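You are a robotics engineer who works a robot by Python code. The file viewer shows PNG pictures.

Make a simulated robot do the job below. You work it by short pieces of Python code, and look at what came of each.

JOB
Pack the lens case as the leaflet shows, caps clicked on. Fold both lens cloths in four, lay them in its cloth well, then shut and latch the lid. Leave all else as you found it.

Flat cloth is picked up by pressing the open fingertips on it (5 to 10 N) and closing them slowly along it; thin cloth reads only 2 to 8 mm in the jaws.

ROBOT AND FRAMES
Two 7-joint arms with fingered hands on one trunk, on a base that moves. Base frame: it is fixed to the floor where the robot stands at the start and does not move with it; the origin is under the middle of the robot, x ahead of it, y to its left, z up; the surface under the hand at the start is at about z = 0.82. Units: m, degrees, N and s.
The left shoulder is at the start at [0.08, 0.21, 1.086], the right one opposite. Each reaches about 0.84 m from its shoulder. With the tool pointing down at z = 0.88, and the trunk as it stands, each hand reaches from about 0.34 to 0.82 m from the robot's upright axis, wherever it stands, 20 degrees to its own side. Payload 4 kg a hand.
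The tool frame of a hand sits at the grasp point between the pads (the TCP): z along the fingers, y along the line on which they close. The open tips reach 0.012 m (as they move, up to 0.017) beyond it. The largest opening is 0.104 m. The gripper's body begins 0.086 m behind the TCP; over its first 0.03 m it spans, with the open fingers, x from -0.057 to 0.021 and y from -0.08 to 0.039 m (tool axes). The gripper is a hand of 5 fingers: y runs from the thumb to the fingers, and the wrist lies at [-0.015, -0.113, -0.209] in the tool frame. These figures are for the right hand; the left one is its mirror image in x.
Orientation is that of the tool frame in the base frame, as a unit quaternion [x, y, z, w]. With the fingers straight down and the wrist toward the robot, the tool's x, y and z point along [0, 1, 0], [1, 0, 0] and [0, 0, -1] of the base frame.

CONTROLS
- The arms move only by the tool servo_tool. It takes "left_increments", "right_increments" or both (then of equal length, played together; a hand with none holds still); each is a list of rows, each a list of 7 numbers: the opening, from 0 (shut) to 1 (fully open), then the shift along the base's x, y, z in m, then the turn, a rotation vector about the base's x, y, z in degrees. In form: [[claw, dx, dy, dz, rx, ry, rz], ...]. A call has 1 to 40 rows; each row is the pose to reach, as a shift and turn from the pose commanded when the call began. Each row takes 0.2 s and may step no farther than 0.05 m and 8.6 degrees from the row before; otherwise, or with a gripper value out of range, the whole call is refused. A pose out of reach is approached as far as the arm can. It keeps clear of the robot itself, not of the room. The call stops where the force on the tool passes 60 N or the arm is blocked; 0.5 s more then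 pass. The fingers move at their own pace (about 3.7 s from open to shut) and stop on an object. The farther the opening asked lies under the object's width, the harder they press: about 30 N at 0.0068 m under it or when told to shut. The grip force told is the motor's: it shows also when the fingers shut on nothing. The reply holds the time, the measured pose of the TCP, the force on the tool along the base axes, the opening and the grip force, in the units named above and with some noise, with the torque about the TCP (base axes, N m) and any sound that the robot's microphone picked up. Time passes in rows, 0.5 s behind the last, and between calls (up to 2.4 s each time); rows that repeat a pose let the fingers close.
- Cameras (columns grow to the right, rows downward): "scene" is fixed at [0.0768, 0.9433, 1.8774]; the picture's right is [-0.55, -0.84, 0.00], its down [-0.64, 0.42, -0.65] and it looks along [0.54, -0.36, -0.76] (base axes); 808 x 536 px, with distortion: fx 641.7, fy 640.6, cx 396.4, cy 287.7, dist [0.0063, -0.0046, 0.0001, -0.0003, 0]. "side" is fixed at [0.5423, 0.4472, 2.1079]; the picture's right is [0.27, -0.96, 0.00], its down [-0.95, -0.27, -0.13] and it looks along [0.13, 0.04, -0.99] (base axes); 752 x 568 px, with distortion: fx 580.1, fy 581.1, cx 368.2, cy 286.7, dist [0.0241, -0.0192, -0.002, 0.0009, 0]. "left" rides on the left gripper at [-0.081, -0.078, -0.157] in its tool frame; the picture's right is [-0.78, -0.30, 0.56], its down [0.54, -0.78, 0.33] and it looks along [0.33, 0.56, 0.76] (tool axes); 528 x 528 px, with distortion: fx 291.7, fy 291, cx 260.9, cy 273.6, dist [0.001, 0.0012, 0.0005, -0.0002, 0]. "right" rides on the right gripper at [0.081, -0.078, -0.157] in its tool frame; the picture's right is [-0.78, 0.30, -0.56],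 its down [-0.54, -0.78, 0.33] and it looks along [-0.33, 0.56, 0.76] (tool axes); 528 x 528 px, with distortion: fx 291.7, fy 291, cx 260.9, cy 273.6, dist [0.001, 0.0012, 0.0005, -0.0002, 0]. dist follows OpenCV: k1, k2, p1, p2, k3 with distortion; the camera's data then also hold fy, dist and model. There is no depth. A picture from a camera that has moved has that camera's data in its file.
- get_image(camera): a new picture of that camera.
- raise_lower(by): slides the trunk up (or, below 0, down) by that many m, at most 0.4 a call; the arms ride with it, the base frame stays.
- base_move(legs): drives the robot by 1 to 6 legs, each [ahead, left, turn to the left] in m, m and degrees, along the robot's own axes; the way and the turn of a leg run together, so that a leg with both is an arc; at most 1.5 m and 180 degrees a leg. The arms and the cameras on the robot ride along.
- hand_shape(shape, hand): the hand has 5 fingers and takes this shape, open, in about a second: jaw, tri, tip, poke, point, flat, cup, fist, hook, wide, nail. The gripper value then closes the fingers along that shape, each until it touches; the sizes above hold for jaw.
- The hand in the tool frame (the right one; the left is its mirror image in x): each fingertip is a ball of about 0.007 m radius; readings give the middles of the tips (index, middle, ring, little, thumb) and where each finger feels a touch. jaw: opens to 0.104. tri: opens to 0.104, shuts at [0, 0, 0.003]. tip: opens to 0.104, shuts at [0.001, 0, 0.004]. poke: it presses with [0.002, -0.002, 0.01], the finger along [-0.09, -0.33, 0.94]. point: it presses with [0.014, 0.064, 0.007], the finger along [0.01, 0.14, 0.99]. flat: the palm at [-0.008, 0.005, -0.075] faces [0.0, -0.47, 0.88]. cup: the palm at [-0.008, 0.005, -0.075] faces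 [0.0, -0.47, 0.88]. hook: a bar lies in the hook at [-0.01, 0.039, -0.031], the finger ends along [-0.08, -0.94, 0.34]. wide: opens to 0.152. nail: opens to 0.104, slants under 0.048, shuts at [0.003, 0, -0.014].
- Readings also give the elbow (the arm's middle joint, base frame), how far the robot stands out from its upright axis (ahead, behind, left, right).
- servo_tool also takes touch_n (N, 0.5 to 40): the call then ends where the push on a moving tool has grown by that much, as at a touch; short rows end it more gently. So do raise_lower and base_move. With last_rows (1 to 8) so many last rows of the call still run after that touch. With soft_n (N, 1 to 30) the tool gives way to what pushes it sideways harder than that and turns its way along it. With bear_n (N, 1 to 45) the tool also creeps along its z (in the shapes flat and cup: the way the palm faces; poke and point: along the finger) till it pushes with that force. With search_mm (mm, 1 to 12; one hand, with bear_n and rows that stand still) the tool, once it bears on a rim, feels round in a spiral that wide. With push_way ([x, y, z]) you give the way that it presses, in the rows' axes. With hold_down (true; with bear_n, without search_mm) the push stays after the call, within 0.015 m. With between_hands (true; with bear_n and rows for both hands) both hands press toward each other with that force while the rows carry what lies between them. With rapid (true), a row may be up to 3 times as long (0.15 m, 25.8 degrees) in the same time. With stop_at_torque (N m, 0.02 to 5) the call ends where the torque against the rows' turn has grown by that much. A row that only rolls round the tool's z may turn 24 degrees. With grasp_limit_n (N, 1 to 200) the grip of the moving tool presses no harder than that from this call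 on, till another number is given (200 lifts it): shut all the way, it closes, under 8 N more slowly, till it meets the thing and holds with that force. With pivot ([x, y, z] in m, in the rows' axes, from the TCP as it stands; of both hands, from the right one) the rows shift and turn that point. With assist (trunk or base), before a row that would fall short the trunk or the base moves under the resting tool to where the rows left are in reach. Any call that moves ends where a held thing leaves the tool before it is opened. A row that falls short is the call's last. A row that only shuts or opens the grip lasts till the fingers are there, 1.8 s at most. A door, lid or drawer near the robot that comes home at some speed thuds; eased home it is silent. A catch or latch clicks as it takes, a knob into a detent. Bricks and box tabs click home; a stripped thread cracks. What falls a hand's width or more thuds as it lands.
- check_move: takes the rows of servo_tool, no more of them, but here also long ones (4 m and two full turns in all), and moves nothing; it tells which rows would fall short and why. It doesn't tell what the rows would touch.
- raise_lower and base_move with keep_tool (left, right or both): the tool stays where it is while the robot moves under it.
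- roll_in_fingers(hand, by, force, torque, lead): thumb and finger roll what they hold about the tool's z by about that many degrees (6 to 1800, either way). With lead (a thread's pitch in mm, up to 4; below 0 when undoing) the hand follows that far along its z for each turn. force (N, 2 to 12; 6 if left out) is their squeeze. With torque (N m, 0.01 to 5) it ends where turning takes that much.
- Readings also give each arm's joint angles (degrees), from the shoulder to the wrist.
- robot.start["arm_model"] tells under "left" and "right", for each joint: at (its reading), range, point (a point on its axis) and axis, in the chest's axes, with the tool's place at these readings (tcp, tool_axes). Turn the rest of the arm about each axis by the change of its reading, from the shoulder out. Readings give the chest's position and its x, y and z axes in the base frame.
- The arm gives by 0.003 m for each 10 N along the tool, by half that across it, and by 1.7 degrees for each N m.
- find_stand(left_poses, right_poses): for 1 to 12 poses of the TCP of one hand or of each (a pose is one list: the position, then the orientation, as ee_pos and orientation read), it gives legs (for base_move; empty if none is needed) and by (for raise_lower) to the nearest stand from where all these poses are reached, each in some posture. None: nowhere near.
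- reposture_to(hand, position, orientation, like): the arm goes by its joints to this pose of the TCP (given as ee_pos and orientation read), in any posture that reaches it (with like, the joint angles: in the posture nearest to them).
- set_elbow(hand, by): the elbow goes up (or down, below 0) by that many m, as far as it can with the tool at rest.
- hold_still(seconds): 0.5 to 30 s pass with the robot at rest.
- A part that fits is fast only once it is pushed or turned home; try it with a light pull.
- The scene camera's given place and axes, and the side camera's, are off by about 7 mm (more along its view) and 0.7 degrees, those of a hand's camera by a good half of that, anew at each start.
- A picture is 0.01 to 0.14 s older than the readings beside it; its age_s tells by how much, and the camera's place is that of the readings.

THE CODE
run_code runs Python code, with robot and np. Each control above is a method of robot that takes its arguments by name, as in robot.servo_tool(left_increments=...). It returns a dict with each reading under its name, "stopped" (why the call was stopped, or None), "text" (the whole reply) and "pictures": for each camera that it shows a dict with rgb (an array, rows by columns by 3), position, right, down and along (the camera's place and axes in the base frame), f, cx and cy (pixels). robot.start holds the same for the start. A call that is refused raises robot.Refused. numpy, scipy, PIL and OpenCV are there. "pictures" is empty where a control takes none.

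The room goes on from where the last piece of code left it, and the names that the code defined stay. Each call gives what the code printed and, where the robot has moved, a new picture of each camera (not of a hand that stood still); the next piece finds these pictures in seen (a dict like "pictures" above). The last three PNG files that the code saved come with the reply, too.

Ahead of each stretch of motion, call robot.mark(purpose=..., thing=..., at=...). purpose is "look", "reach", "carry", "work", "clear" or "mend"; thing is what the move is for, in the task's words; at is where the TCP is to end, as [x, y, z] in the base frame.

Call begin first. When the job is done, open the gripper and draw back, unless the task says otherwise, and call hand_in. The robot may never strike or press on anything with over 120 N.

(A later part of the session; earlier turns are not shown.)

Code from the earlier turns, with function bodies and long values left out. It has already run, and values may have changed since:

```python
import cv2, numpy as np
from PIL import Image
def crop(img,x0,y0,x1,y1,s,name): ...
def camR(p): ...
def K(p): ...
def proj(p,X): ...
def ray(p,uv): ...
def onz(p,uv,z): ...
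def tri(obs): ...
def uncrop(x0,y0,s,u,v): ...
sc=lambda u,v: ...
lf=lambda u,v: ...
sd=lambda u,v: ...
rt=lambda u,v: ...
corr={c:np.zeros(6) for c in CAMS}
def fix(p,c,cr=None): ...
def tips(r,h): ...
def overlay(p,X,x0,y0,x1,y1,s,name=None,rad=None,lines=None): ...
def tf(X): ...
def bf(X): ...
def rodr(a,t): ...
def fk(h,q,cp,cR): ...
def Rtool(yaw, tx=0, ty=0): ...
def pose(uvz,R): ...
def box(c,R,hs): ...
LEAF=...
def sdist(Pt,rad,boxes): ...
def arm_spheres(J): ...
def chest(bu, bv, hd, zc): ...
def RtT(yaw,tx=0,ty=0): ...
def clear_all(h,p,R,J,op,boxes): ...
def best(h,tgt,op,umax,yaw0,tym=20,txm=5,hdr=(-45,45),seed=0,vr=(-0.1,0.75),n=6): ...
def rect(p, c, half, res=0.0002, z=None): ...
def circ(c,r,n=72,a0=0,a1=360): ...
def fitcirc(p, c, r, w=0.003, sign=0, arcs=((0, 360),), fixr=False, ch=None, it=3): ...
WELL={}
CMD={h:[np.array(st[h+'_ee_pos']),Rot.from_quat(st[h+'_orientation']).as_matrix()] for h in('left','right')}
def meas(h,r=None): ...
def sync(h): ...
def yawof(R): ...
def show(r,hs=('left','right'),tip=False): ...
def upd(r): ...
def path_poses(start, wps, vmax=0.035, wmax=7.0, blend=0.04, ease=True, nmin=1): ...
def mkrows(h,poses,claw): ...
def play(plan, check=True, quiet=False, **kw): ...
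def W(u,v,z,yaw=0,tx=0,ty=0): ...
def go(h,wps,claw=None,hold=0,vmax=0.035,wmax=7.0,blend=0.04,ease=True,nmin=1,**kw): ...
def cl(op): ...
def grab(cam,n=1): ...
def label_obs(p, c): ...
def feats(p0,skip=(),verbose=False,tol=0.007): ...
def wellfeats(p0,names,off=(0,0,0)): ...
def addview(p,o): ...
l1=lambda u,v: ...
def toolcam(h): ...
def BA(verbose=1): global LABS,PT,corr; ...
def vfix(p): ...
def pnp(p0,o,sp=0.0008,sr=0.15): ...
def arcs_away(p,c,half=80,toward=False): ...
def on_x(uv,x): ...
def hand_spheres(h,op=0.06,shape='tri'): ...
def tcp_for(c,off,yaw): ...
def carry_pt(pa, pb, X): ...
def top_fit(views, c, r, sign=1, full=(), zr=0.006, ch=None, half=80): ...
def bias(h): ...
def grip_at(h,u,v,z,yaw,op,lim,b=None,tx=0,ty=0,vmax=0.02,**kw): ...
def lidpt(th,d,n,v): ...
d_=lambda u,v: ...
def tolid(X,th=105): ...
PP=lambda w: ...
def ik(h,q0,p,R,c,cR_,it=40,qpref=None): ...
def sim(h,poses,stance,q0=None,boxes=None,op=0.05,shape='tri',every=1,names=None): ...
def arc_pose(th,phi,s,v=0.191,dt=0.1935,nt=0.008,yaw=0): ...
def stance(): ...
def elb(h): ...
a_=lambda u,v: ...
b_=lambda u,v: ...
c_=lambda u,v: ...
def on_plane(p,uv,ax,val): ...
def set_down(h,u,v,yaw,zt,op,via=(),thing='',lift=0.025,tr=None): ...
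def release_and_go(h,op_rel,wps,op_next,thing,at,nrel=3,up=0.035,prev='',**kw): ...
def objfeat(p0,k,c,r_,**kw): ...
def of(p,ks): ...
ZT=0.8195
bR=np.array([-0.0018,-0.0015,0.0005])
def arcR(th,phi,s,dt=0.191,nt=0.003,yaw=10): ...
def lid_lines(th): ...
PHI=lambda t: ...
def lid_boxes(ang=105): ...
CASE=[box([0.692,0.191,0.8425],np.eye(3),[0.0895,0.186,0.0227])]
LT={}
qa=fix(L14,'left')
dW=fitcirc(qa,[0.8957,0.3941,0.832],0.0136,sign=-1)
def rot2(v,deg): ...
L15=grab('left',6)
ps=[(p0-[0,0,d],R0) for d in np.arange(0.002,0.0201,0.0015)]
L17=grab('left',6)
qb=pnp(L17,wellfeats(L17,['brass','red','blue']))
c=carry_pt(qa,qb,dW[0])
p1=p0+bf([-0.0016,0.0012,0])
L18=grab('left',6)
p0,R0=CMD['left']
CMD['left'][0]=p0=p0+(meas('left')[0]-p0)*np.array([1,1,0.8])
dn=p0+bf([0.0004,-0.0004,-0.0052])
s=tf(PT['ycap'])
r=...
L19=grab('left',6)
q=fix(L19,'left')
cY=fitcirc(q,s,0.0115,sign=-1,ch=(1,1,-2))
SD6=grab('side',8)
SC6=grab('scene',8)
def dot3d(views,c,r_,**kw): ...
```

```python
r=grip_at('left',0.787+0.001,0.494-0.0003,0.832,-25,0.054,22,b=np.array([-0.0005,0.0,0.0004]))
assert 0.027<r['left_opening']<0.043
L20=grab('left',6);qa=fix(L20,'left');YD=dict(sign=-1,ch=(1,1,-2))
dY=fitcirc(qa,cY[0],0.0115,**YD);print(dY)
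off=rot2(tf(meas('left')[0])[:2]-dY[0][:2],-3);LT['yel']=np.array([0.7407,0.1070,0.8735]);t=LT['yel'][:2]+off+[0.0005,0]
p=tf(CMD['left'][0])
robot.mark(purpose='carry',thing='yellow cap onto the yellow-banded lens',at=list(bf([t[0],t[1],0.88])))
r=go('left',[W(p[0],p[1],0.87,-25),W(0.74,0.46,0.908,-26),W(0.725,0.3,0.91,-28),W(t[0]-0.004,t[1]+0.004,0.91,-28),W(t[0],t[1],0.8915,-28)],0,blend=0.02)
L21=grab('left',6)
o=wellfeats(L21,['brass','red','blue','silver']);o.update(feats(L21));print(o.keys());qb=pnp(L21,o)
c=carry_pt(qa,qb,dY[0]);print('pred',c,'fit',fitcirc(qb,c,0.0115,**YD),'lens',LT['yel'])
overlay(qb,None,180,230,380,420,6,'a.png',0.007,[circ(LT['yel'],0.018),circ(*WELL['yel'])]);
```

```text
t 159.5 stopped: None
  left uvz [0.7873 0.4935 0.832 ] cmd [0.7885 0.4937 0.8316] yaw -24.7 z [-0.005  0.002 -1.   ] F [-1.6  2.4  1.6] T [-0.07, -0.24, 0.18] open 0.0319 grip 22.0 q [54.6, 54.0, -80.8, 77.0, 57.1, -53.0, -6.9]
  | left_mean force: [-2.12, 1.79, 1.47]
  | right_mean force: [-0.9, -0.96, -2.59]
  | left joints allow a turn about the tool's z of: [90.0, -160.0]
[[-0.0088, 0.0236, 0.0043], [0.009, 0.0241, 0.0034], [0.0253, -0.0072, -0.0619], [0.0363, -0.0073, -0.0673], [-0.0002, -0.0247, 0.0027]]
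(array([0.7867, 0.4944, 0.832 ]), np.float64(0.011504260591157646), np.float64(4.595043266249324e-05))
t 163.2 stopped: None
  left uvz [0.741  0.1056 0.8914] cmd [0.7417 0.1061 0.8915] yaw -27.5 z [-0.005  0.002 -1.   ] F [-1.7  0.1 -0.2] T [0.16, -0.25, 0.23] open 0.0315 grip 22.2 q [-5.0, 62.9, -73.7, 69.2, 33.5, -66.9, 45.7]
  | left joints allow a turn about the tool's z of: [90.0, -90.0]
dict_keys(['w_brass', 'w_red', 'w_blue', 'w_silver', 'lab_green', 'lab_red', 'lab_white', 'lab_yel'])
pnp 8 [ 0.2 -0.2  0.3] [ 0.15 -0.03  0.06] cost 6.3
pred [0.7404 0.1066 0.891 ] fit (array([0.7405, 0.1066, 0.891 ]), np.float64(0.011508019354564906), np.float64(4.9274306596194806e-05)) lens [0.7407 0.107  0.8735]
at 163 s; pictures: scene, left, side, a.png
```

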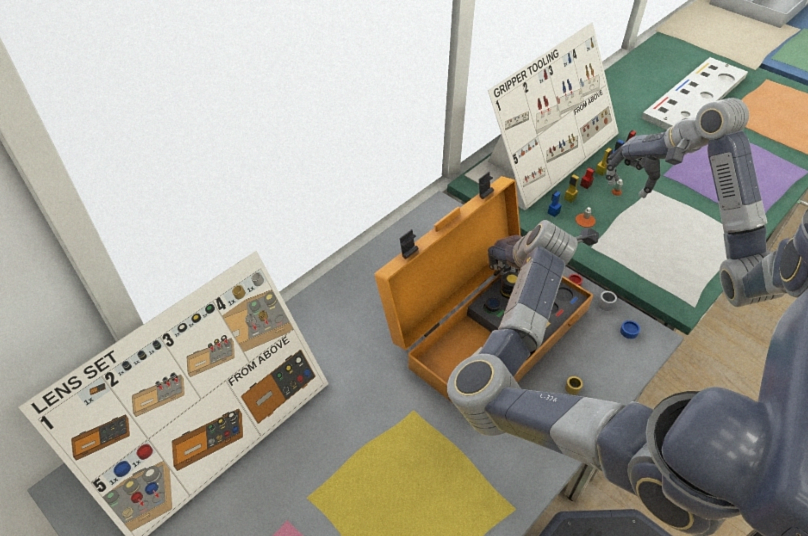

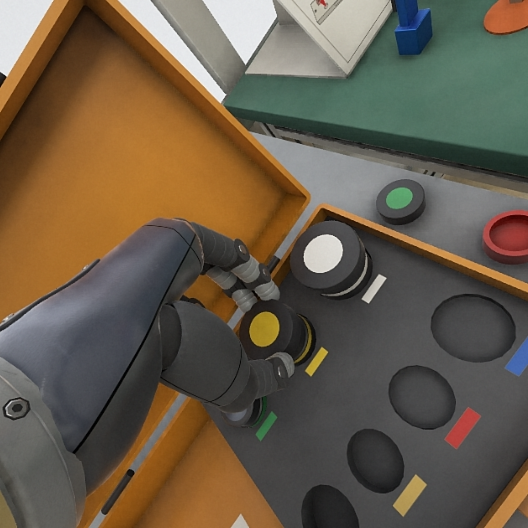

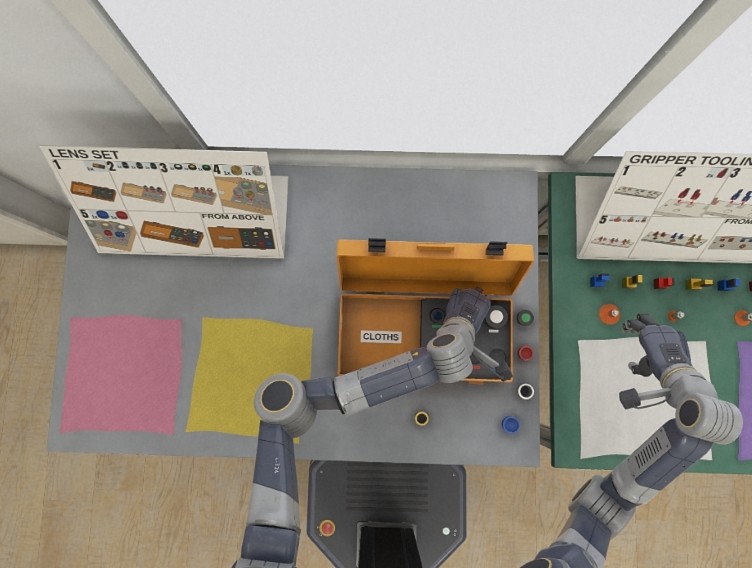

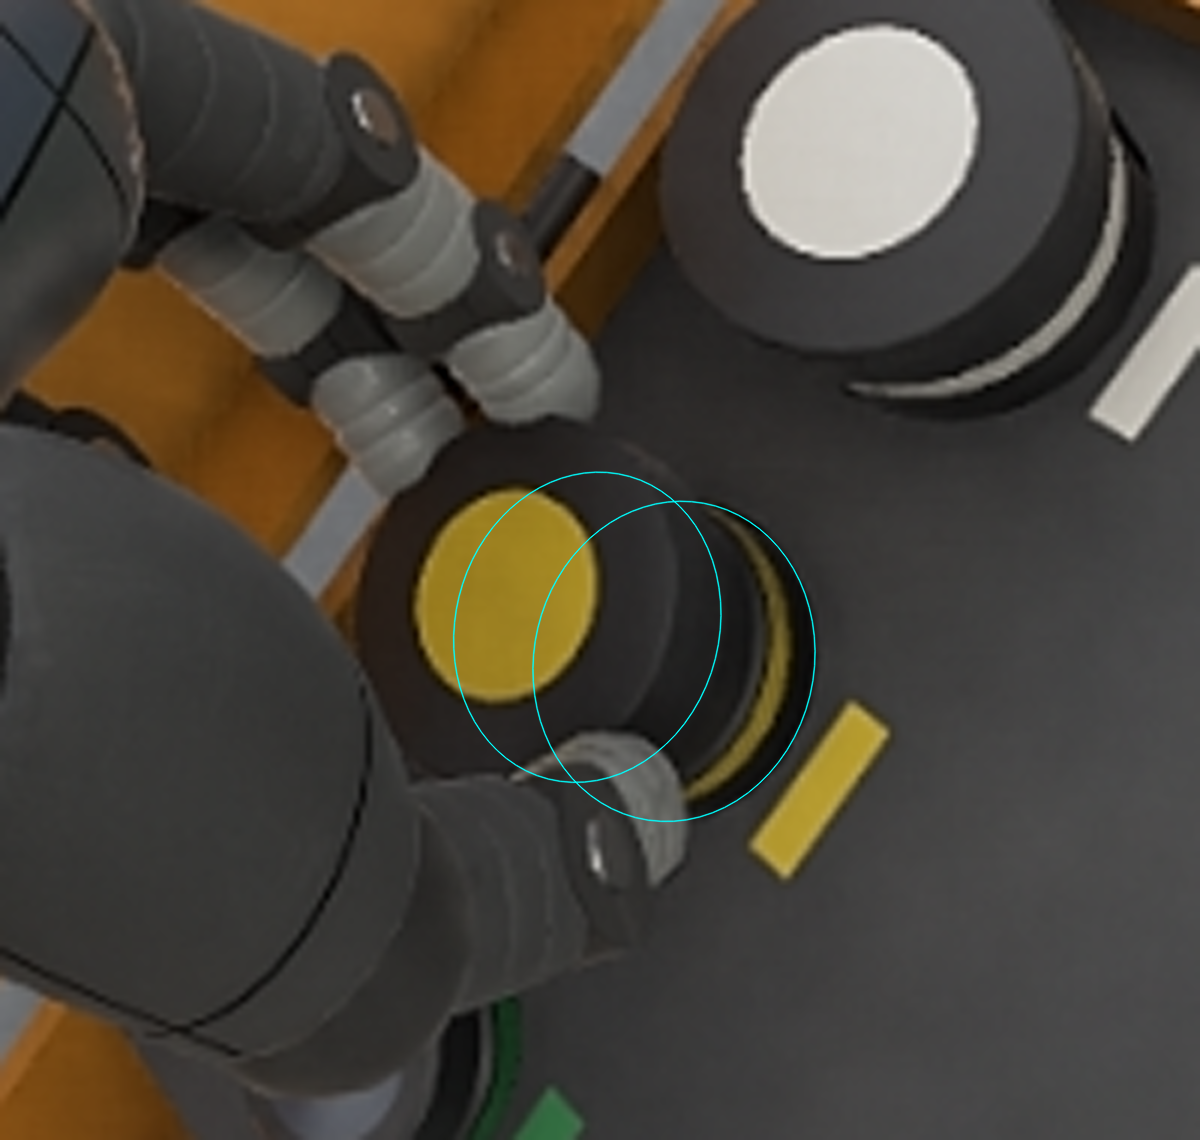

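```python
p=tf(CMD['left'][0])+[0.0002,0.0004,0];R0=CMD['left'][1];pc=p.copy()
robot.mark(purpose='work',thing='yellow cap: press it home',at=list(bf([p[0],p[1],0.88])))
ps=[(bf([p[0],p[1],z]),R0) for z in np.r_[0.889,0.886,0.883,np.arange(0.881,0.861,-0.0017)]]
r=play({'left':(ps,0)},touch_n=22,grasp_limit_n=28);print(r['left_fingertips'])
L22=grab('left',6);qb=pnp(L22,wellfeats(L22,['brass','red','blue','silver']))
c=carry_pt(qa,qb,dY[0]);print('pred',c,'fit',fitcirc(qb,c,0.0115,**YD),'lens',LT['yel'])
overlay(qb,None,180,230,380,420,6,'a.png');
```

```text
t 166.7 stopped: stopped in row 15 (left hand): the force on the tool changed by as much as was asked; the commanded pose now lies on the row's line, as far along as the tool got
  left uvz [0.7419 0.104  0.8791] cmd [0.7419 0.104  0.8791] yaw -27.6 z [-0.001 -0.003 -1.   ] F [-1.6  1.9  5.3] T [0.08, -0.22, 0.01] open 0.0312 grip 28.0 q [-5.5, 61.5, -73.6, 67.8, 32.1, -65.2, 45.5]
  | left joints allow a turn about the tool's z of: [90.0, -80.0]
  | heard: snap
  | stopped in row 15 (left hand): the force on the tool changed by as much as was asked; the commanded pose now lies on the row's line, as far along as the tool got
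[[-0.0093, 0.0218, 0.0031], [0.0104, 0.0242, 0.0031], [0.0259, -0.0041, -0.0659], [0.037, -0.0055, -0.0708], [0.0012, -0.0243, 0.0027]]
pnp 4 [ 0.1 -0.1 -0.2] [0.1  0.05 0.1 ] cost 2.9
pred [0.7412 0.1053 0.8791] fit (array([0.7421, 0.1068, 0.8791]), np.float64(0.01156684457060002), np.float64(4.454879268988752e-05)) lens [0.7407 0.107  0.8735]
at 167 s; pictures: scene, left, side, a.png
```

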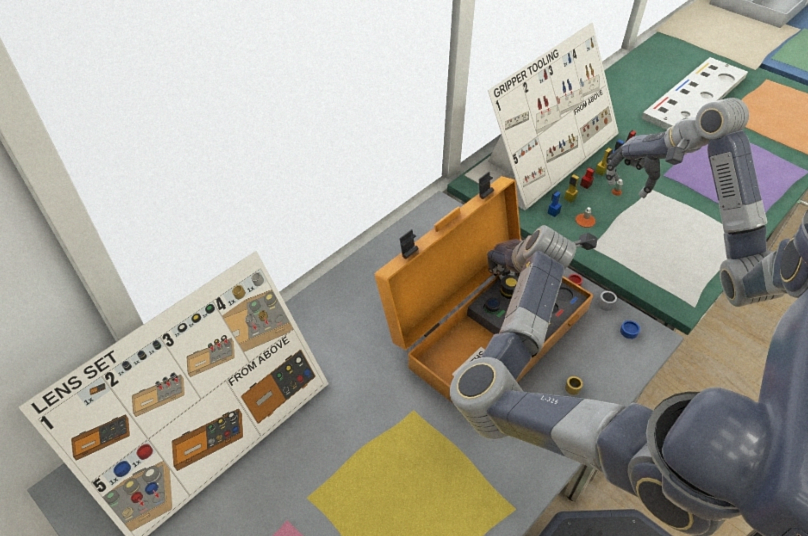

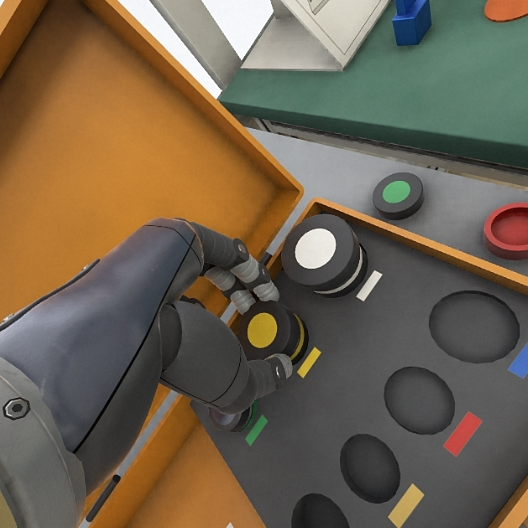

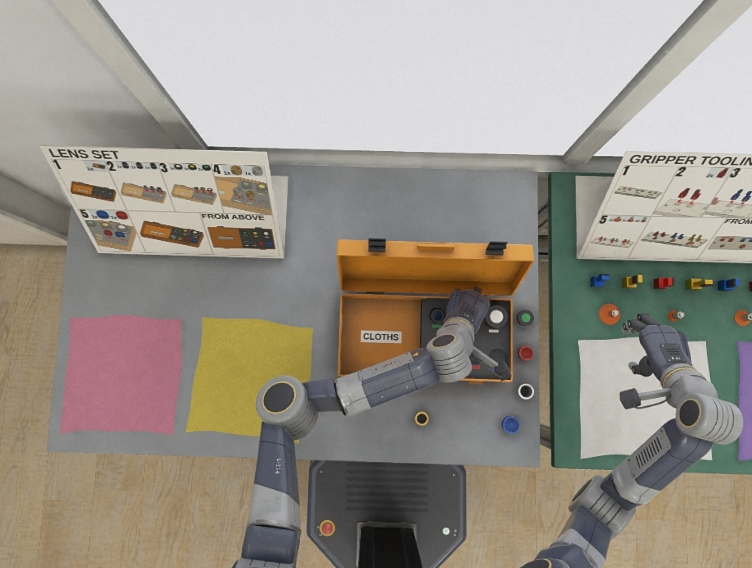

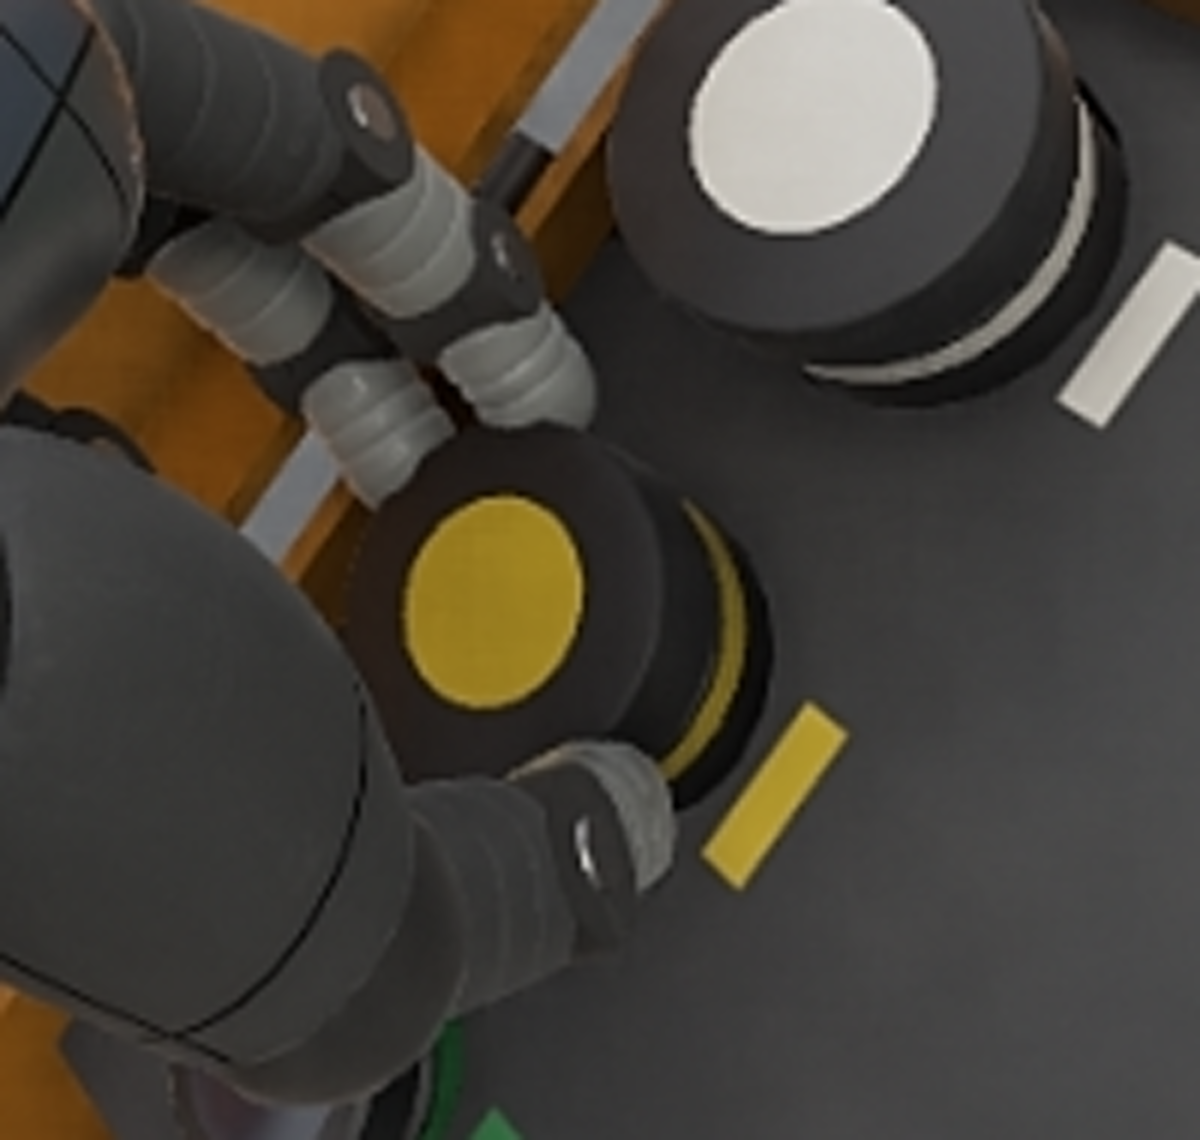

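```python
p0,R0=CMD['left']
p1=p0+bf([-0.0008,0.001,0])
r=play({'left':([(p1+[0,0,0.0035],R0),(p1+[0,0,0.008],R0)],0)})
L23=grab('left',6)
Image.fromarray(np.hstack([overlay(fix(L22,'left'),None,220,270,350,400,6),overlay(fix(L23,'left'),None,220,270,350,400,6)])).save('a.png')
```

```text
t 168.1 stopped: None
  left uvz [0.7407 0.1074 0.8845] cmd [0.7411 0.105  0.8871] yaw -27.5 z [-0.001 -0.003 -1.   ] F [-1.  -1.2 -0.9] T [0.35, -0.47, 0.12] open 0.0312 grip 27.9 q [-4.7, 61.5, -73.4, 69.5, 32.1, -66.3, 45.5]
  | left joints allow a turn about the tool's z of: [90.0, -90.0]
at 168 s; pictures: scene, left, side, a.png
```

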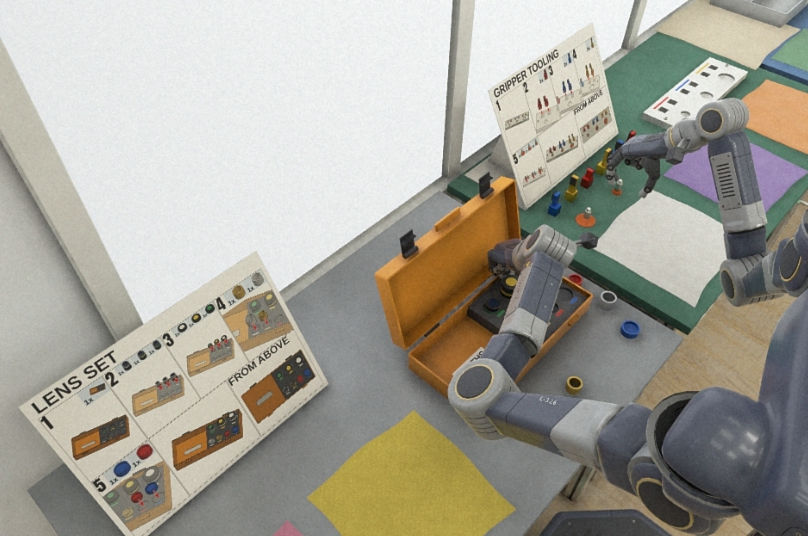

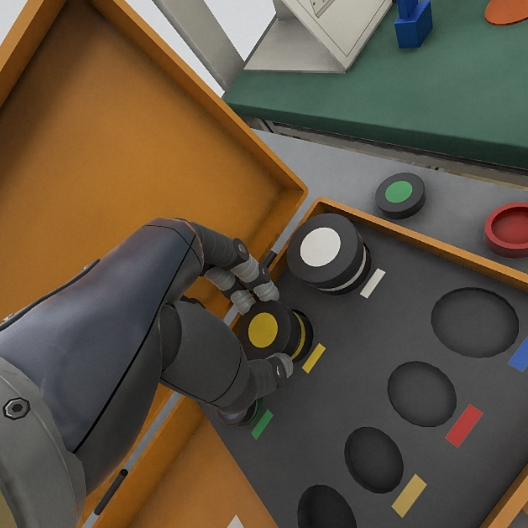

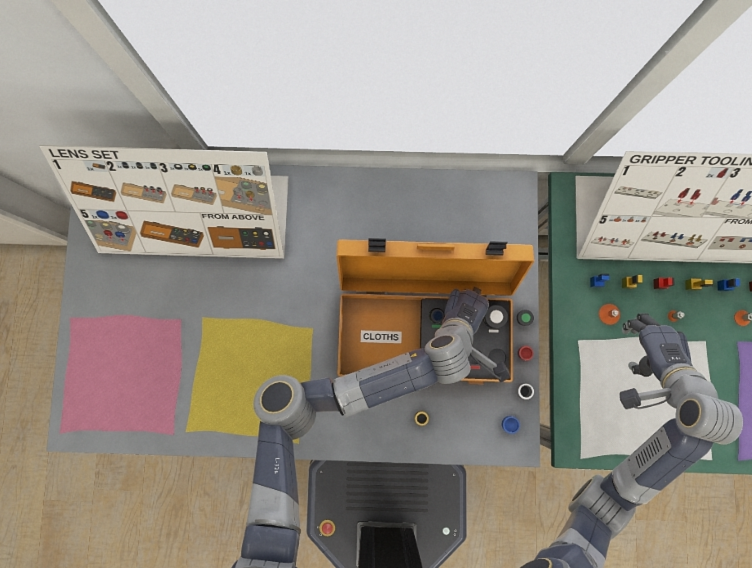

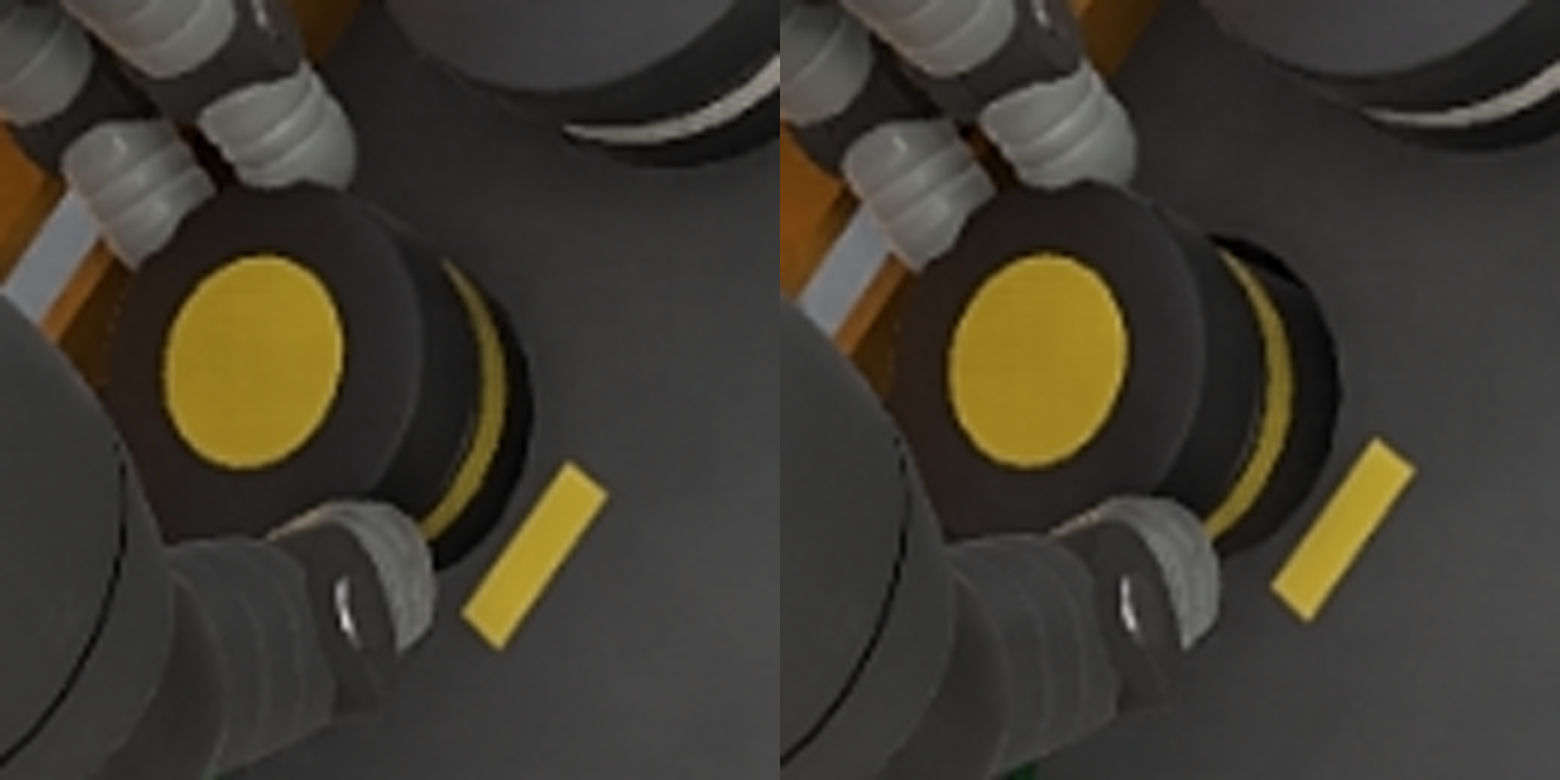

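```python
p0,R0=CMD['left'];CMD['left'][0]=p0=p0+(meas('left')[0]-p0)*np.array([1,1,0.8])
robot.mark(purpose='clear',thing='yellow cap',at=list(bf([0.58,0.42,0.93])))
dn=p0+bf([0.0002,-0.0008,-0.006])
r=play({'left':([((p0+dn)/2,R0),(dn,R0),(dn,R0),(dn,R0),(dn,R0),(dn,R0),(dn+[0,0,0.008],R0)],[0,0,0]+[cl(0.05)]*4)},quiet=True)
GD=dict(sign=-1,ch=(-1,2,-1))
s,e=dot3d([fix(SD6,'side'),fix(L21,'left'),fix(L15,'left')],[0.7425,-0.029,0.832],0.0095,**GD);print(s,e)
robot.mark(purpose='reach',thing='green cap',at=list(bf([s[0],s[1],0.832])))
p=tf(CMD['left'][0])
psL=path_poses(CMD['left'],[W(p[0],p[1],0.92,-28),W(0.58,0.42,0.93,-45)],blend=0.02)
psR=[tuple(CMD['right'])]*5+path_poses(CMD['right'],[W(s[0]-0.003,s[1]-0.004,0.91,-1),W(s[0]-bR[0],s[1]-bR[1],0.858,-1)],blend=0.03)
sim('right',psR+[W(s[0],s[1],0.832,-1)],stance(),boxes=LEAF+CASE+lid_boxes(105),op=0.052,every=2)
r=play({'left':(psL,cl(0.046)),'right':(psR,cl(0.052))});print(elb('left'),elb('right'))
R13=grab('right',6);o=wellfeats(R13,['brass','red','blue','silver']);o.update(feats(R13));print(o.keys());addview(R13,o);q=pnp(R13,o)
print(fitcirc(q,s,0.0095,**GD),fitcirc(fix(R13,'right'),s,0.0095,**GD))
overlay(q,tips(r,'right'),140,230,340,420,6,'a.png',0.007,[circ(s,0.0175),circ([s[0],s[1],ZT],0.0175)]);
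```

```text
[ 0.7427 -0.0314  0.8343] [[0.1, -0.0], [0.1, -0.1], [-0.1, 0.3]]
0 [ 0.68 -0.19  0.99] q [ 63.  43. -29.  97.  41. -98. -17.] err 0.000 elbow [ 0.37 -0.14  0.98] wrist [ 0.57 -0.21  1.2 ] clr 0.199 at [ 0.009  0.045 -0.033]
2 [ 0.68 -0.19  0.99] q [ 69.  46. -37.  97.  46. -95. -14.] err 0.000 elbow [ 0.36 -0.16  0.99] wrist [ 0.57 -0.21  1.2 ] clr 0.199 at [ 0.009  0.045 -0.033]
4 [ 0.68 -0.19  0.99] q [ 72.  48. -43.  97.  49. -92. -11.] err 0.000 elbow [ 0.34 -0.17  1.  ] wrist [ 0.57 -0.21  1.2 ] clr 0.199 at [ 0.009  0.045 -0.033]
6 [ 0.694 -0.154  0.971] q [ 72.  47. -50.  99.  46. -88.  -4.] err 0.000 elbow [ 0.34 -0.17  1.  ] wrist [ 0.58 -0.17  1.18] clr 0.159 at [ 0.009  0.045 -0.033]
8 [ 0.713 -0.103  0.945] q [ 68.  44. -57. 101.  39. -84.   4.] err 0.000 elbow [ 0.35 -0.16  0.99] wrist [ 0.6  -0.12  1.15] clr 0.103 at [ 0.009  0.045 -0.033]
10 [ 0.733 -0.053  0.919] q [ 62.  42. -62. 100.  32. -80.  13.] err 0.000 elbow [ 0.37 -0.14  0.98] wrist [ 0.62 -0.07  1.13] clr 0.048 at [ 0.009  0.045 -0.033]
12 [ 0.743 -0.031  0.871] q [ 60.  37. -66.  96.  26. -73.  15.] err 0.000 elbow [ 0.36 -0.12  0.97] wrist [ 0.63 -0.04  1.08] clr 0.019 at [ 0.009  0.045 -0.033]
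14 [ 0.743 -0.031  0.832] q [ 61.  31. -66.  92.  22. -68.  11.] err 0.000 elbow [ 0.35 -0.1   0.95] wrist [ 0.63 -0.04  1.04] clr 0.018 at [ 0.009  0.045 -0.033]
t 174.7 stopped: None
  left uvz [0.5796 0.42   0.9296] cmd [0.58 0.42 0.93] yaw -44.9 z [ 0.001  0.004 -1.   ] F [ 0.3 -0.6 -0.5] T [0.12, -0.07, 0.08] open 0.0464 grip 0.0 q [81.8, 55.3, -94.0, 126.2, 61.5, -69.9, -4.5]
  right uvz [ 0.743  -0.0315  0.8589] cmd [ 0.7445 -0.0299  0.858 ] yaw -0.8 z [-0.     0.007 -1.   ] F [-0.8  1.6 -0.3] T [-0.19, -0.08, 0.01] open 0.0513 grip 0.0 q [42.8, 23.5, -36.2, 95.0, 16.2, -76.5, -1.4]
  | left joints allow a turn about the tool's z of: [200.0, -70.0]
  | right joints allow a turn about the tool's z of: [180.0, -170.0]
[0.302 0.708 1.043] [ 0.36  -0.04   0.931]
dict_keys(['w_blue', 'w_silver', 'lab_white'])
pnp 3 [ 0.8  0.1 -0.1] [ 0.11  0.08 -0.24] cost 2.4
(array([ 0.742 , -0.031 ,  0.8343]), np.float64(0.009688157101867299), np.float64(4.1009157910688337e-05)) (array([ 0.7423, -0.0305,  0.8343]), np.float64(0.009681023699467745), np.float64(4.563737066416547e-05))
at 175 s; pictures: scene, right, left, side, a.png
```

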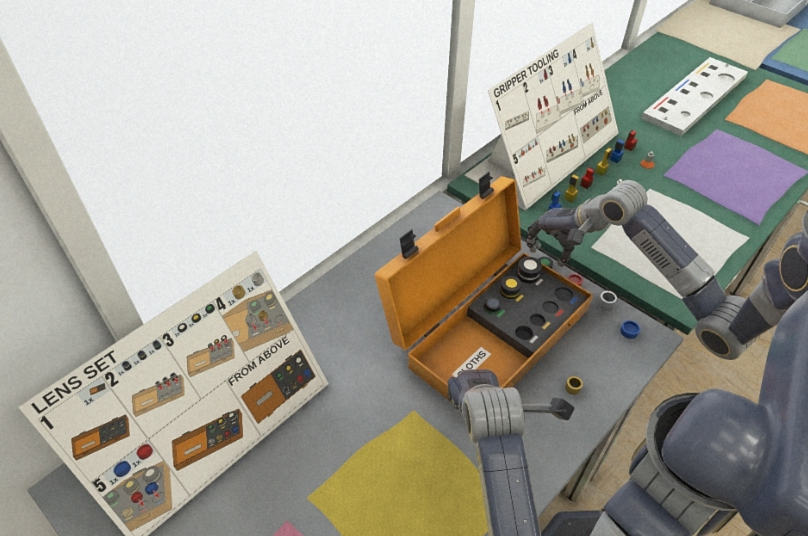

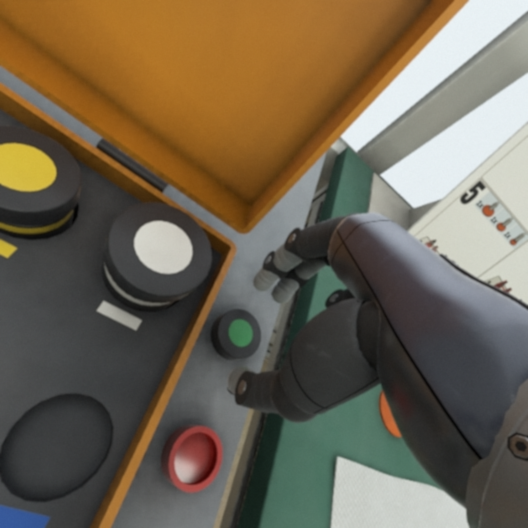

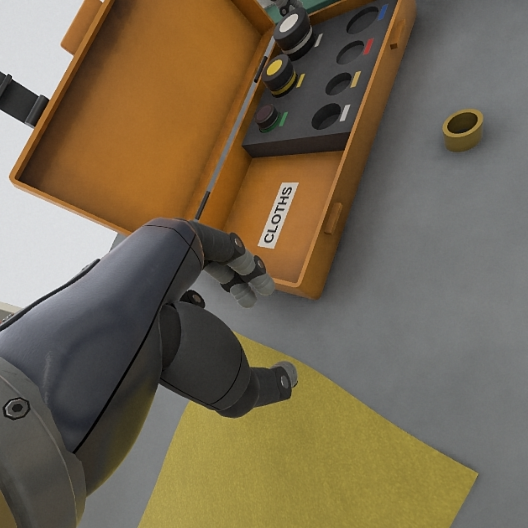

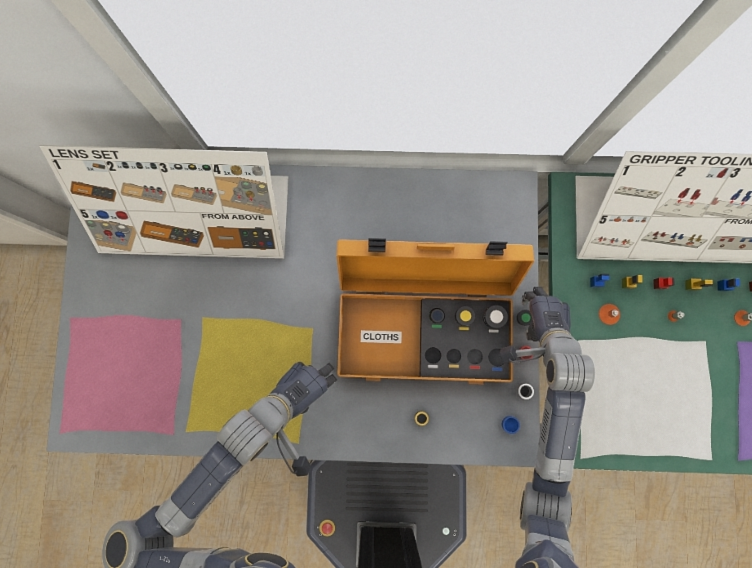

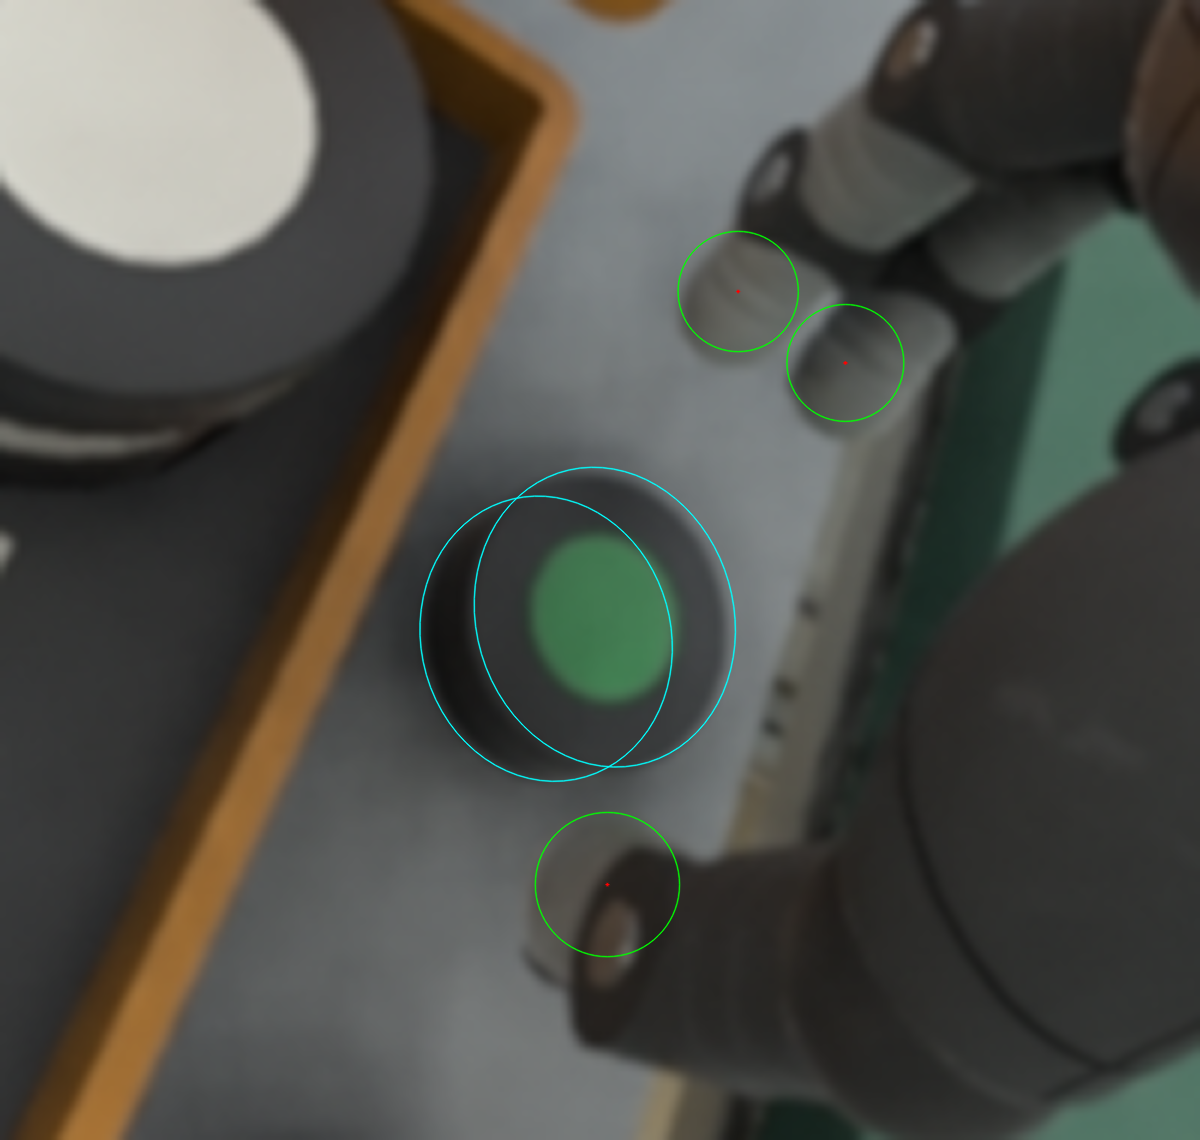

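```python
r=grip_at('right',0.7427+0.0012,-0.0314,0.832,-1,0.048,22,b=np.array([-0.0015,-0.0016,0.0007]))
assert 0.02<r['right_opening']<0.036
R14=grab('right',6);qa=fix(R14,'right',corr['right']+np.array([0.0004,0,0,0.001,0.0007,-0.002]))
dG=fitcirc(qa,[0.7427,-0.0316,0.833],0.0096,**GD);print(dG)
YG=22
off=rot2(tf(meas('right')[0])[:2]-dG[0][:2],YG+1);LT['green']=np.array([0.7395,0.1668,0.8675]);t=LT['green'][:2]+off-bR[:2]
p=tf(CMD['right'][0])
robot.mark(purpose='carry',thing='green cap onto the green-banded lens',at=list(bf([t[0],t[1],0.874])))
wps=[W(p[0],p[1],0.88,-1),W(0.722,-0.02,0.92,2),W(0.725,0.14,0.92,YG),W(t[0],t[1],0.91,YG),W(t[0],t[1],0.885,YG)]
CAPS=[box([0.74,0.043,0.87],np.eye(3),[0.024,0.024,0.017]),box([0.74,0.107,0.867],np.eye(3),[0.021,0.021,0.0135])]
sim('right',path_poses(CMD['right'],wps+[W(t[0],t[1],0.873,YG)],blend=0.02),stance(),boxes=CAPS+lid_boxes(105),op=0.034,every=1)
r=go('right',wps,0,blend=0.02)
R15=grab('right',6)
o=wellfeats(R15,['silver']);o.update(feats(R15));print(o.keys())
overlay(fix(R15,'right'),None,0,130,400,528,3,'a.png',0.007,[circ(LT['green'],0.015),circ(*WELL['green'])]);
```

```text
t 177.4 stopped: None
  right uvz [ 0.7436 -0.0312  0.8324] cmd [ 0.7454 -0.0298  0.8313] yaw -0.8 z [ 0.002  0.007 -1.   ] F [ 0.2  1.  -0.2] T [-0.11, -0.02, 0.11] open 0.0274 grip 22.1 q [43.0, 21.0, -36.4, 92.2, 15.2, -71.8, -2.9]
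  | left_mean force: [0.37, -0.53, -0.37]
  | right_mean force: [0.21, 1.02, -0.59]
  | right joints allow a turn about the tool's z of: [180.0, -160.0]
[[0.0093, 0.0207, 0.0042], [-0.0098, 0.0206, 0.0031], [-0.0243, -0.0072, -0.0618], [-0.0362, -0.0066, -0.068], [0.0004, -0.0217, 0.003]]
(array([ 0.7433, -0.0313,  0.833 ]), np.float64(0.00976630714793665), np.float64(4.928312800486494e-05))
0 [ 0.745 -0.03   0.846] q [ 42.  23. -37.  93.  15. -74.  -1.] err 0.000 elbow [ 0.36 -0.04  0.93] wrist [ 0.63 -0.04  1.05] clr 0.017 at [ 0.009  0.042 -0.033]
1 [ 0.744 -0.029  0.879] q [ 42.  26. -37.  96.  16. -80.   1.] err 0.000 elbow [ 0.37 -0.05  0.94] wrist [ 0.63 -0.04  1.09] clr 0.018 at [ 0.009  0.042 -0.033]
2 [ 0.73  -0.023  0.907] q [ 43.  28. -37. 101.  19. -86.   1.] err 0.000 elbow [ 0.37 -0.05  0.94] wrist [ 0.62 -0.04  1.12] clr 0.027 at [ 0.009  0.042 -0.033]
3 [ 0.722 -0.002  0.92 ] q [ 43.  29. -39. 104.  20. -88.   2.] err 0.000 elbow [ 0.38 -0.06  0.94] wrist [ 0.61 -0.03  1.13] clr 0.024 at [0.009 0.024 0.004]
4 [0.723 0.031 0.92 ] q [ 41.  29. -43. 104.  21. -88.   3.] err 0.000 elbow [ 0.38 -0.06  0.94] wrist [ 0.61 -0.    1.13] clr 0.022 at [0.009 0.024 0.004]
5 [0.724 0.064 0.92 ] q [ 38.  31. -46. 104.  22. -87.   5.] err 0.000 elbow [ 0.39 -0.06  0.95] wrist [0.62 0.03 1.13] clr 0.022 at [-0.009  0.024  0.004]
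6 [0.724 0.097 0.92 ] q [ 36.  33. -49. 103.  24. -86.   7.] err 0.000 elbow [ 0.4  -0.06  0.95] wrist [0.62 0.05 1.13] clr 0.028 at [0.009 0.024 0.004]
7 [0.725 0.131 0.92 ] q [ 33.  35. -52. 102.  25. -85.   9.] err 0.000 elbow [ 0.42 -0.06  0.96] wrist [0.62 0.08 1.13] clr 0.028 at [-0.009  0.024  0.004]
8 [0.736 0.16  0.913] q [ 29.  38. -54.  98.  25. -82.  13.] err 0.000 elbow [ 0.44 -0.06  0.97] wrist [0.64 0.1  1.12] clr 0.017 at [-0.009  0.042 -0.033]
9 [0.742 0.168 0.887] q [ 28.  36. -57.  94.  24. -77.  13.] err 0.000 elbow [ 0.43 -0.06  0.96] wrist [0.64 0.11 1.1 ] clr 0.005 at [-0.009  0.042 -0.033]
10 [0.742 0.168 0.873] q [ 29.  35. -58.  93.  23. -75.  13.] err 0.000 elbow [ 0.42 -0.06  0.96] wrist [0.64 0.11 1.08] clr 0.001 at [-0.009  0.042 -0.033]
t 180.0 stopped: None
  right uvz [0.7399 0.1673 0.8855] cmd [0.7416 0.1685 0.885 ] yaw 22.3 z [ 0.  0. -1.] F [ 0.5  0.7 -1.7] T [0.1, 0.07, 0.22] open 0.0262 grip 21.9 q [22.5, 30.6, -45.3, 95.5, 19.1, -79.3, 6.9]
  | right joints allow a turn about the tool's z of: [180.0, -170.0]
dict_keys(['w_silver', 'lab_green', 'lab_silver', 'lab_yel'])
at 180 s; pictures: scene, right, side, a.png
```

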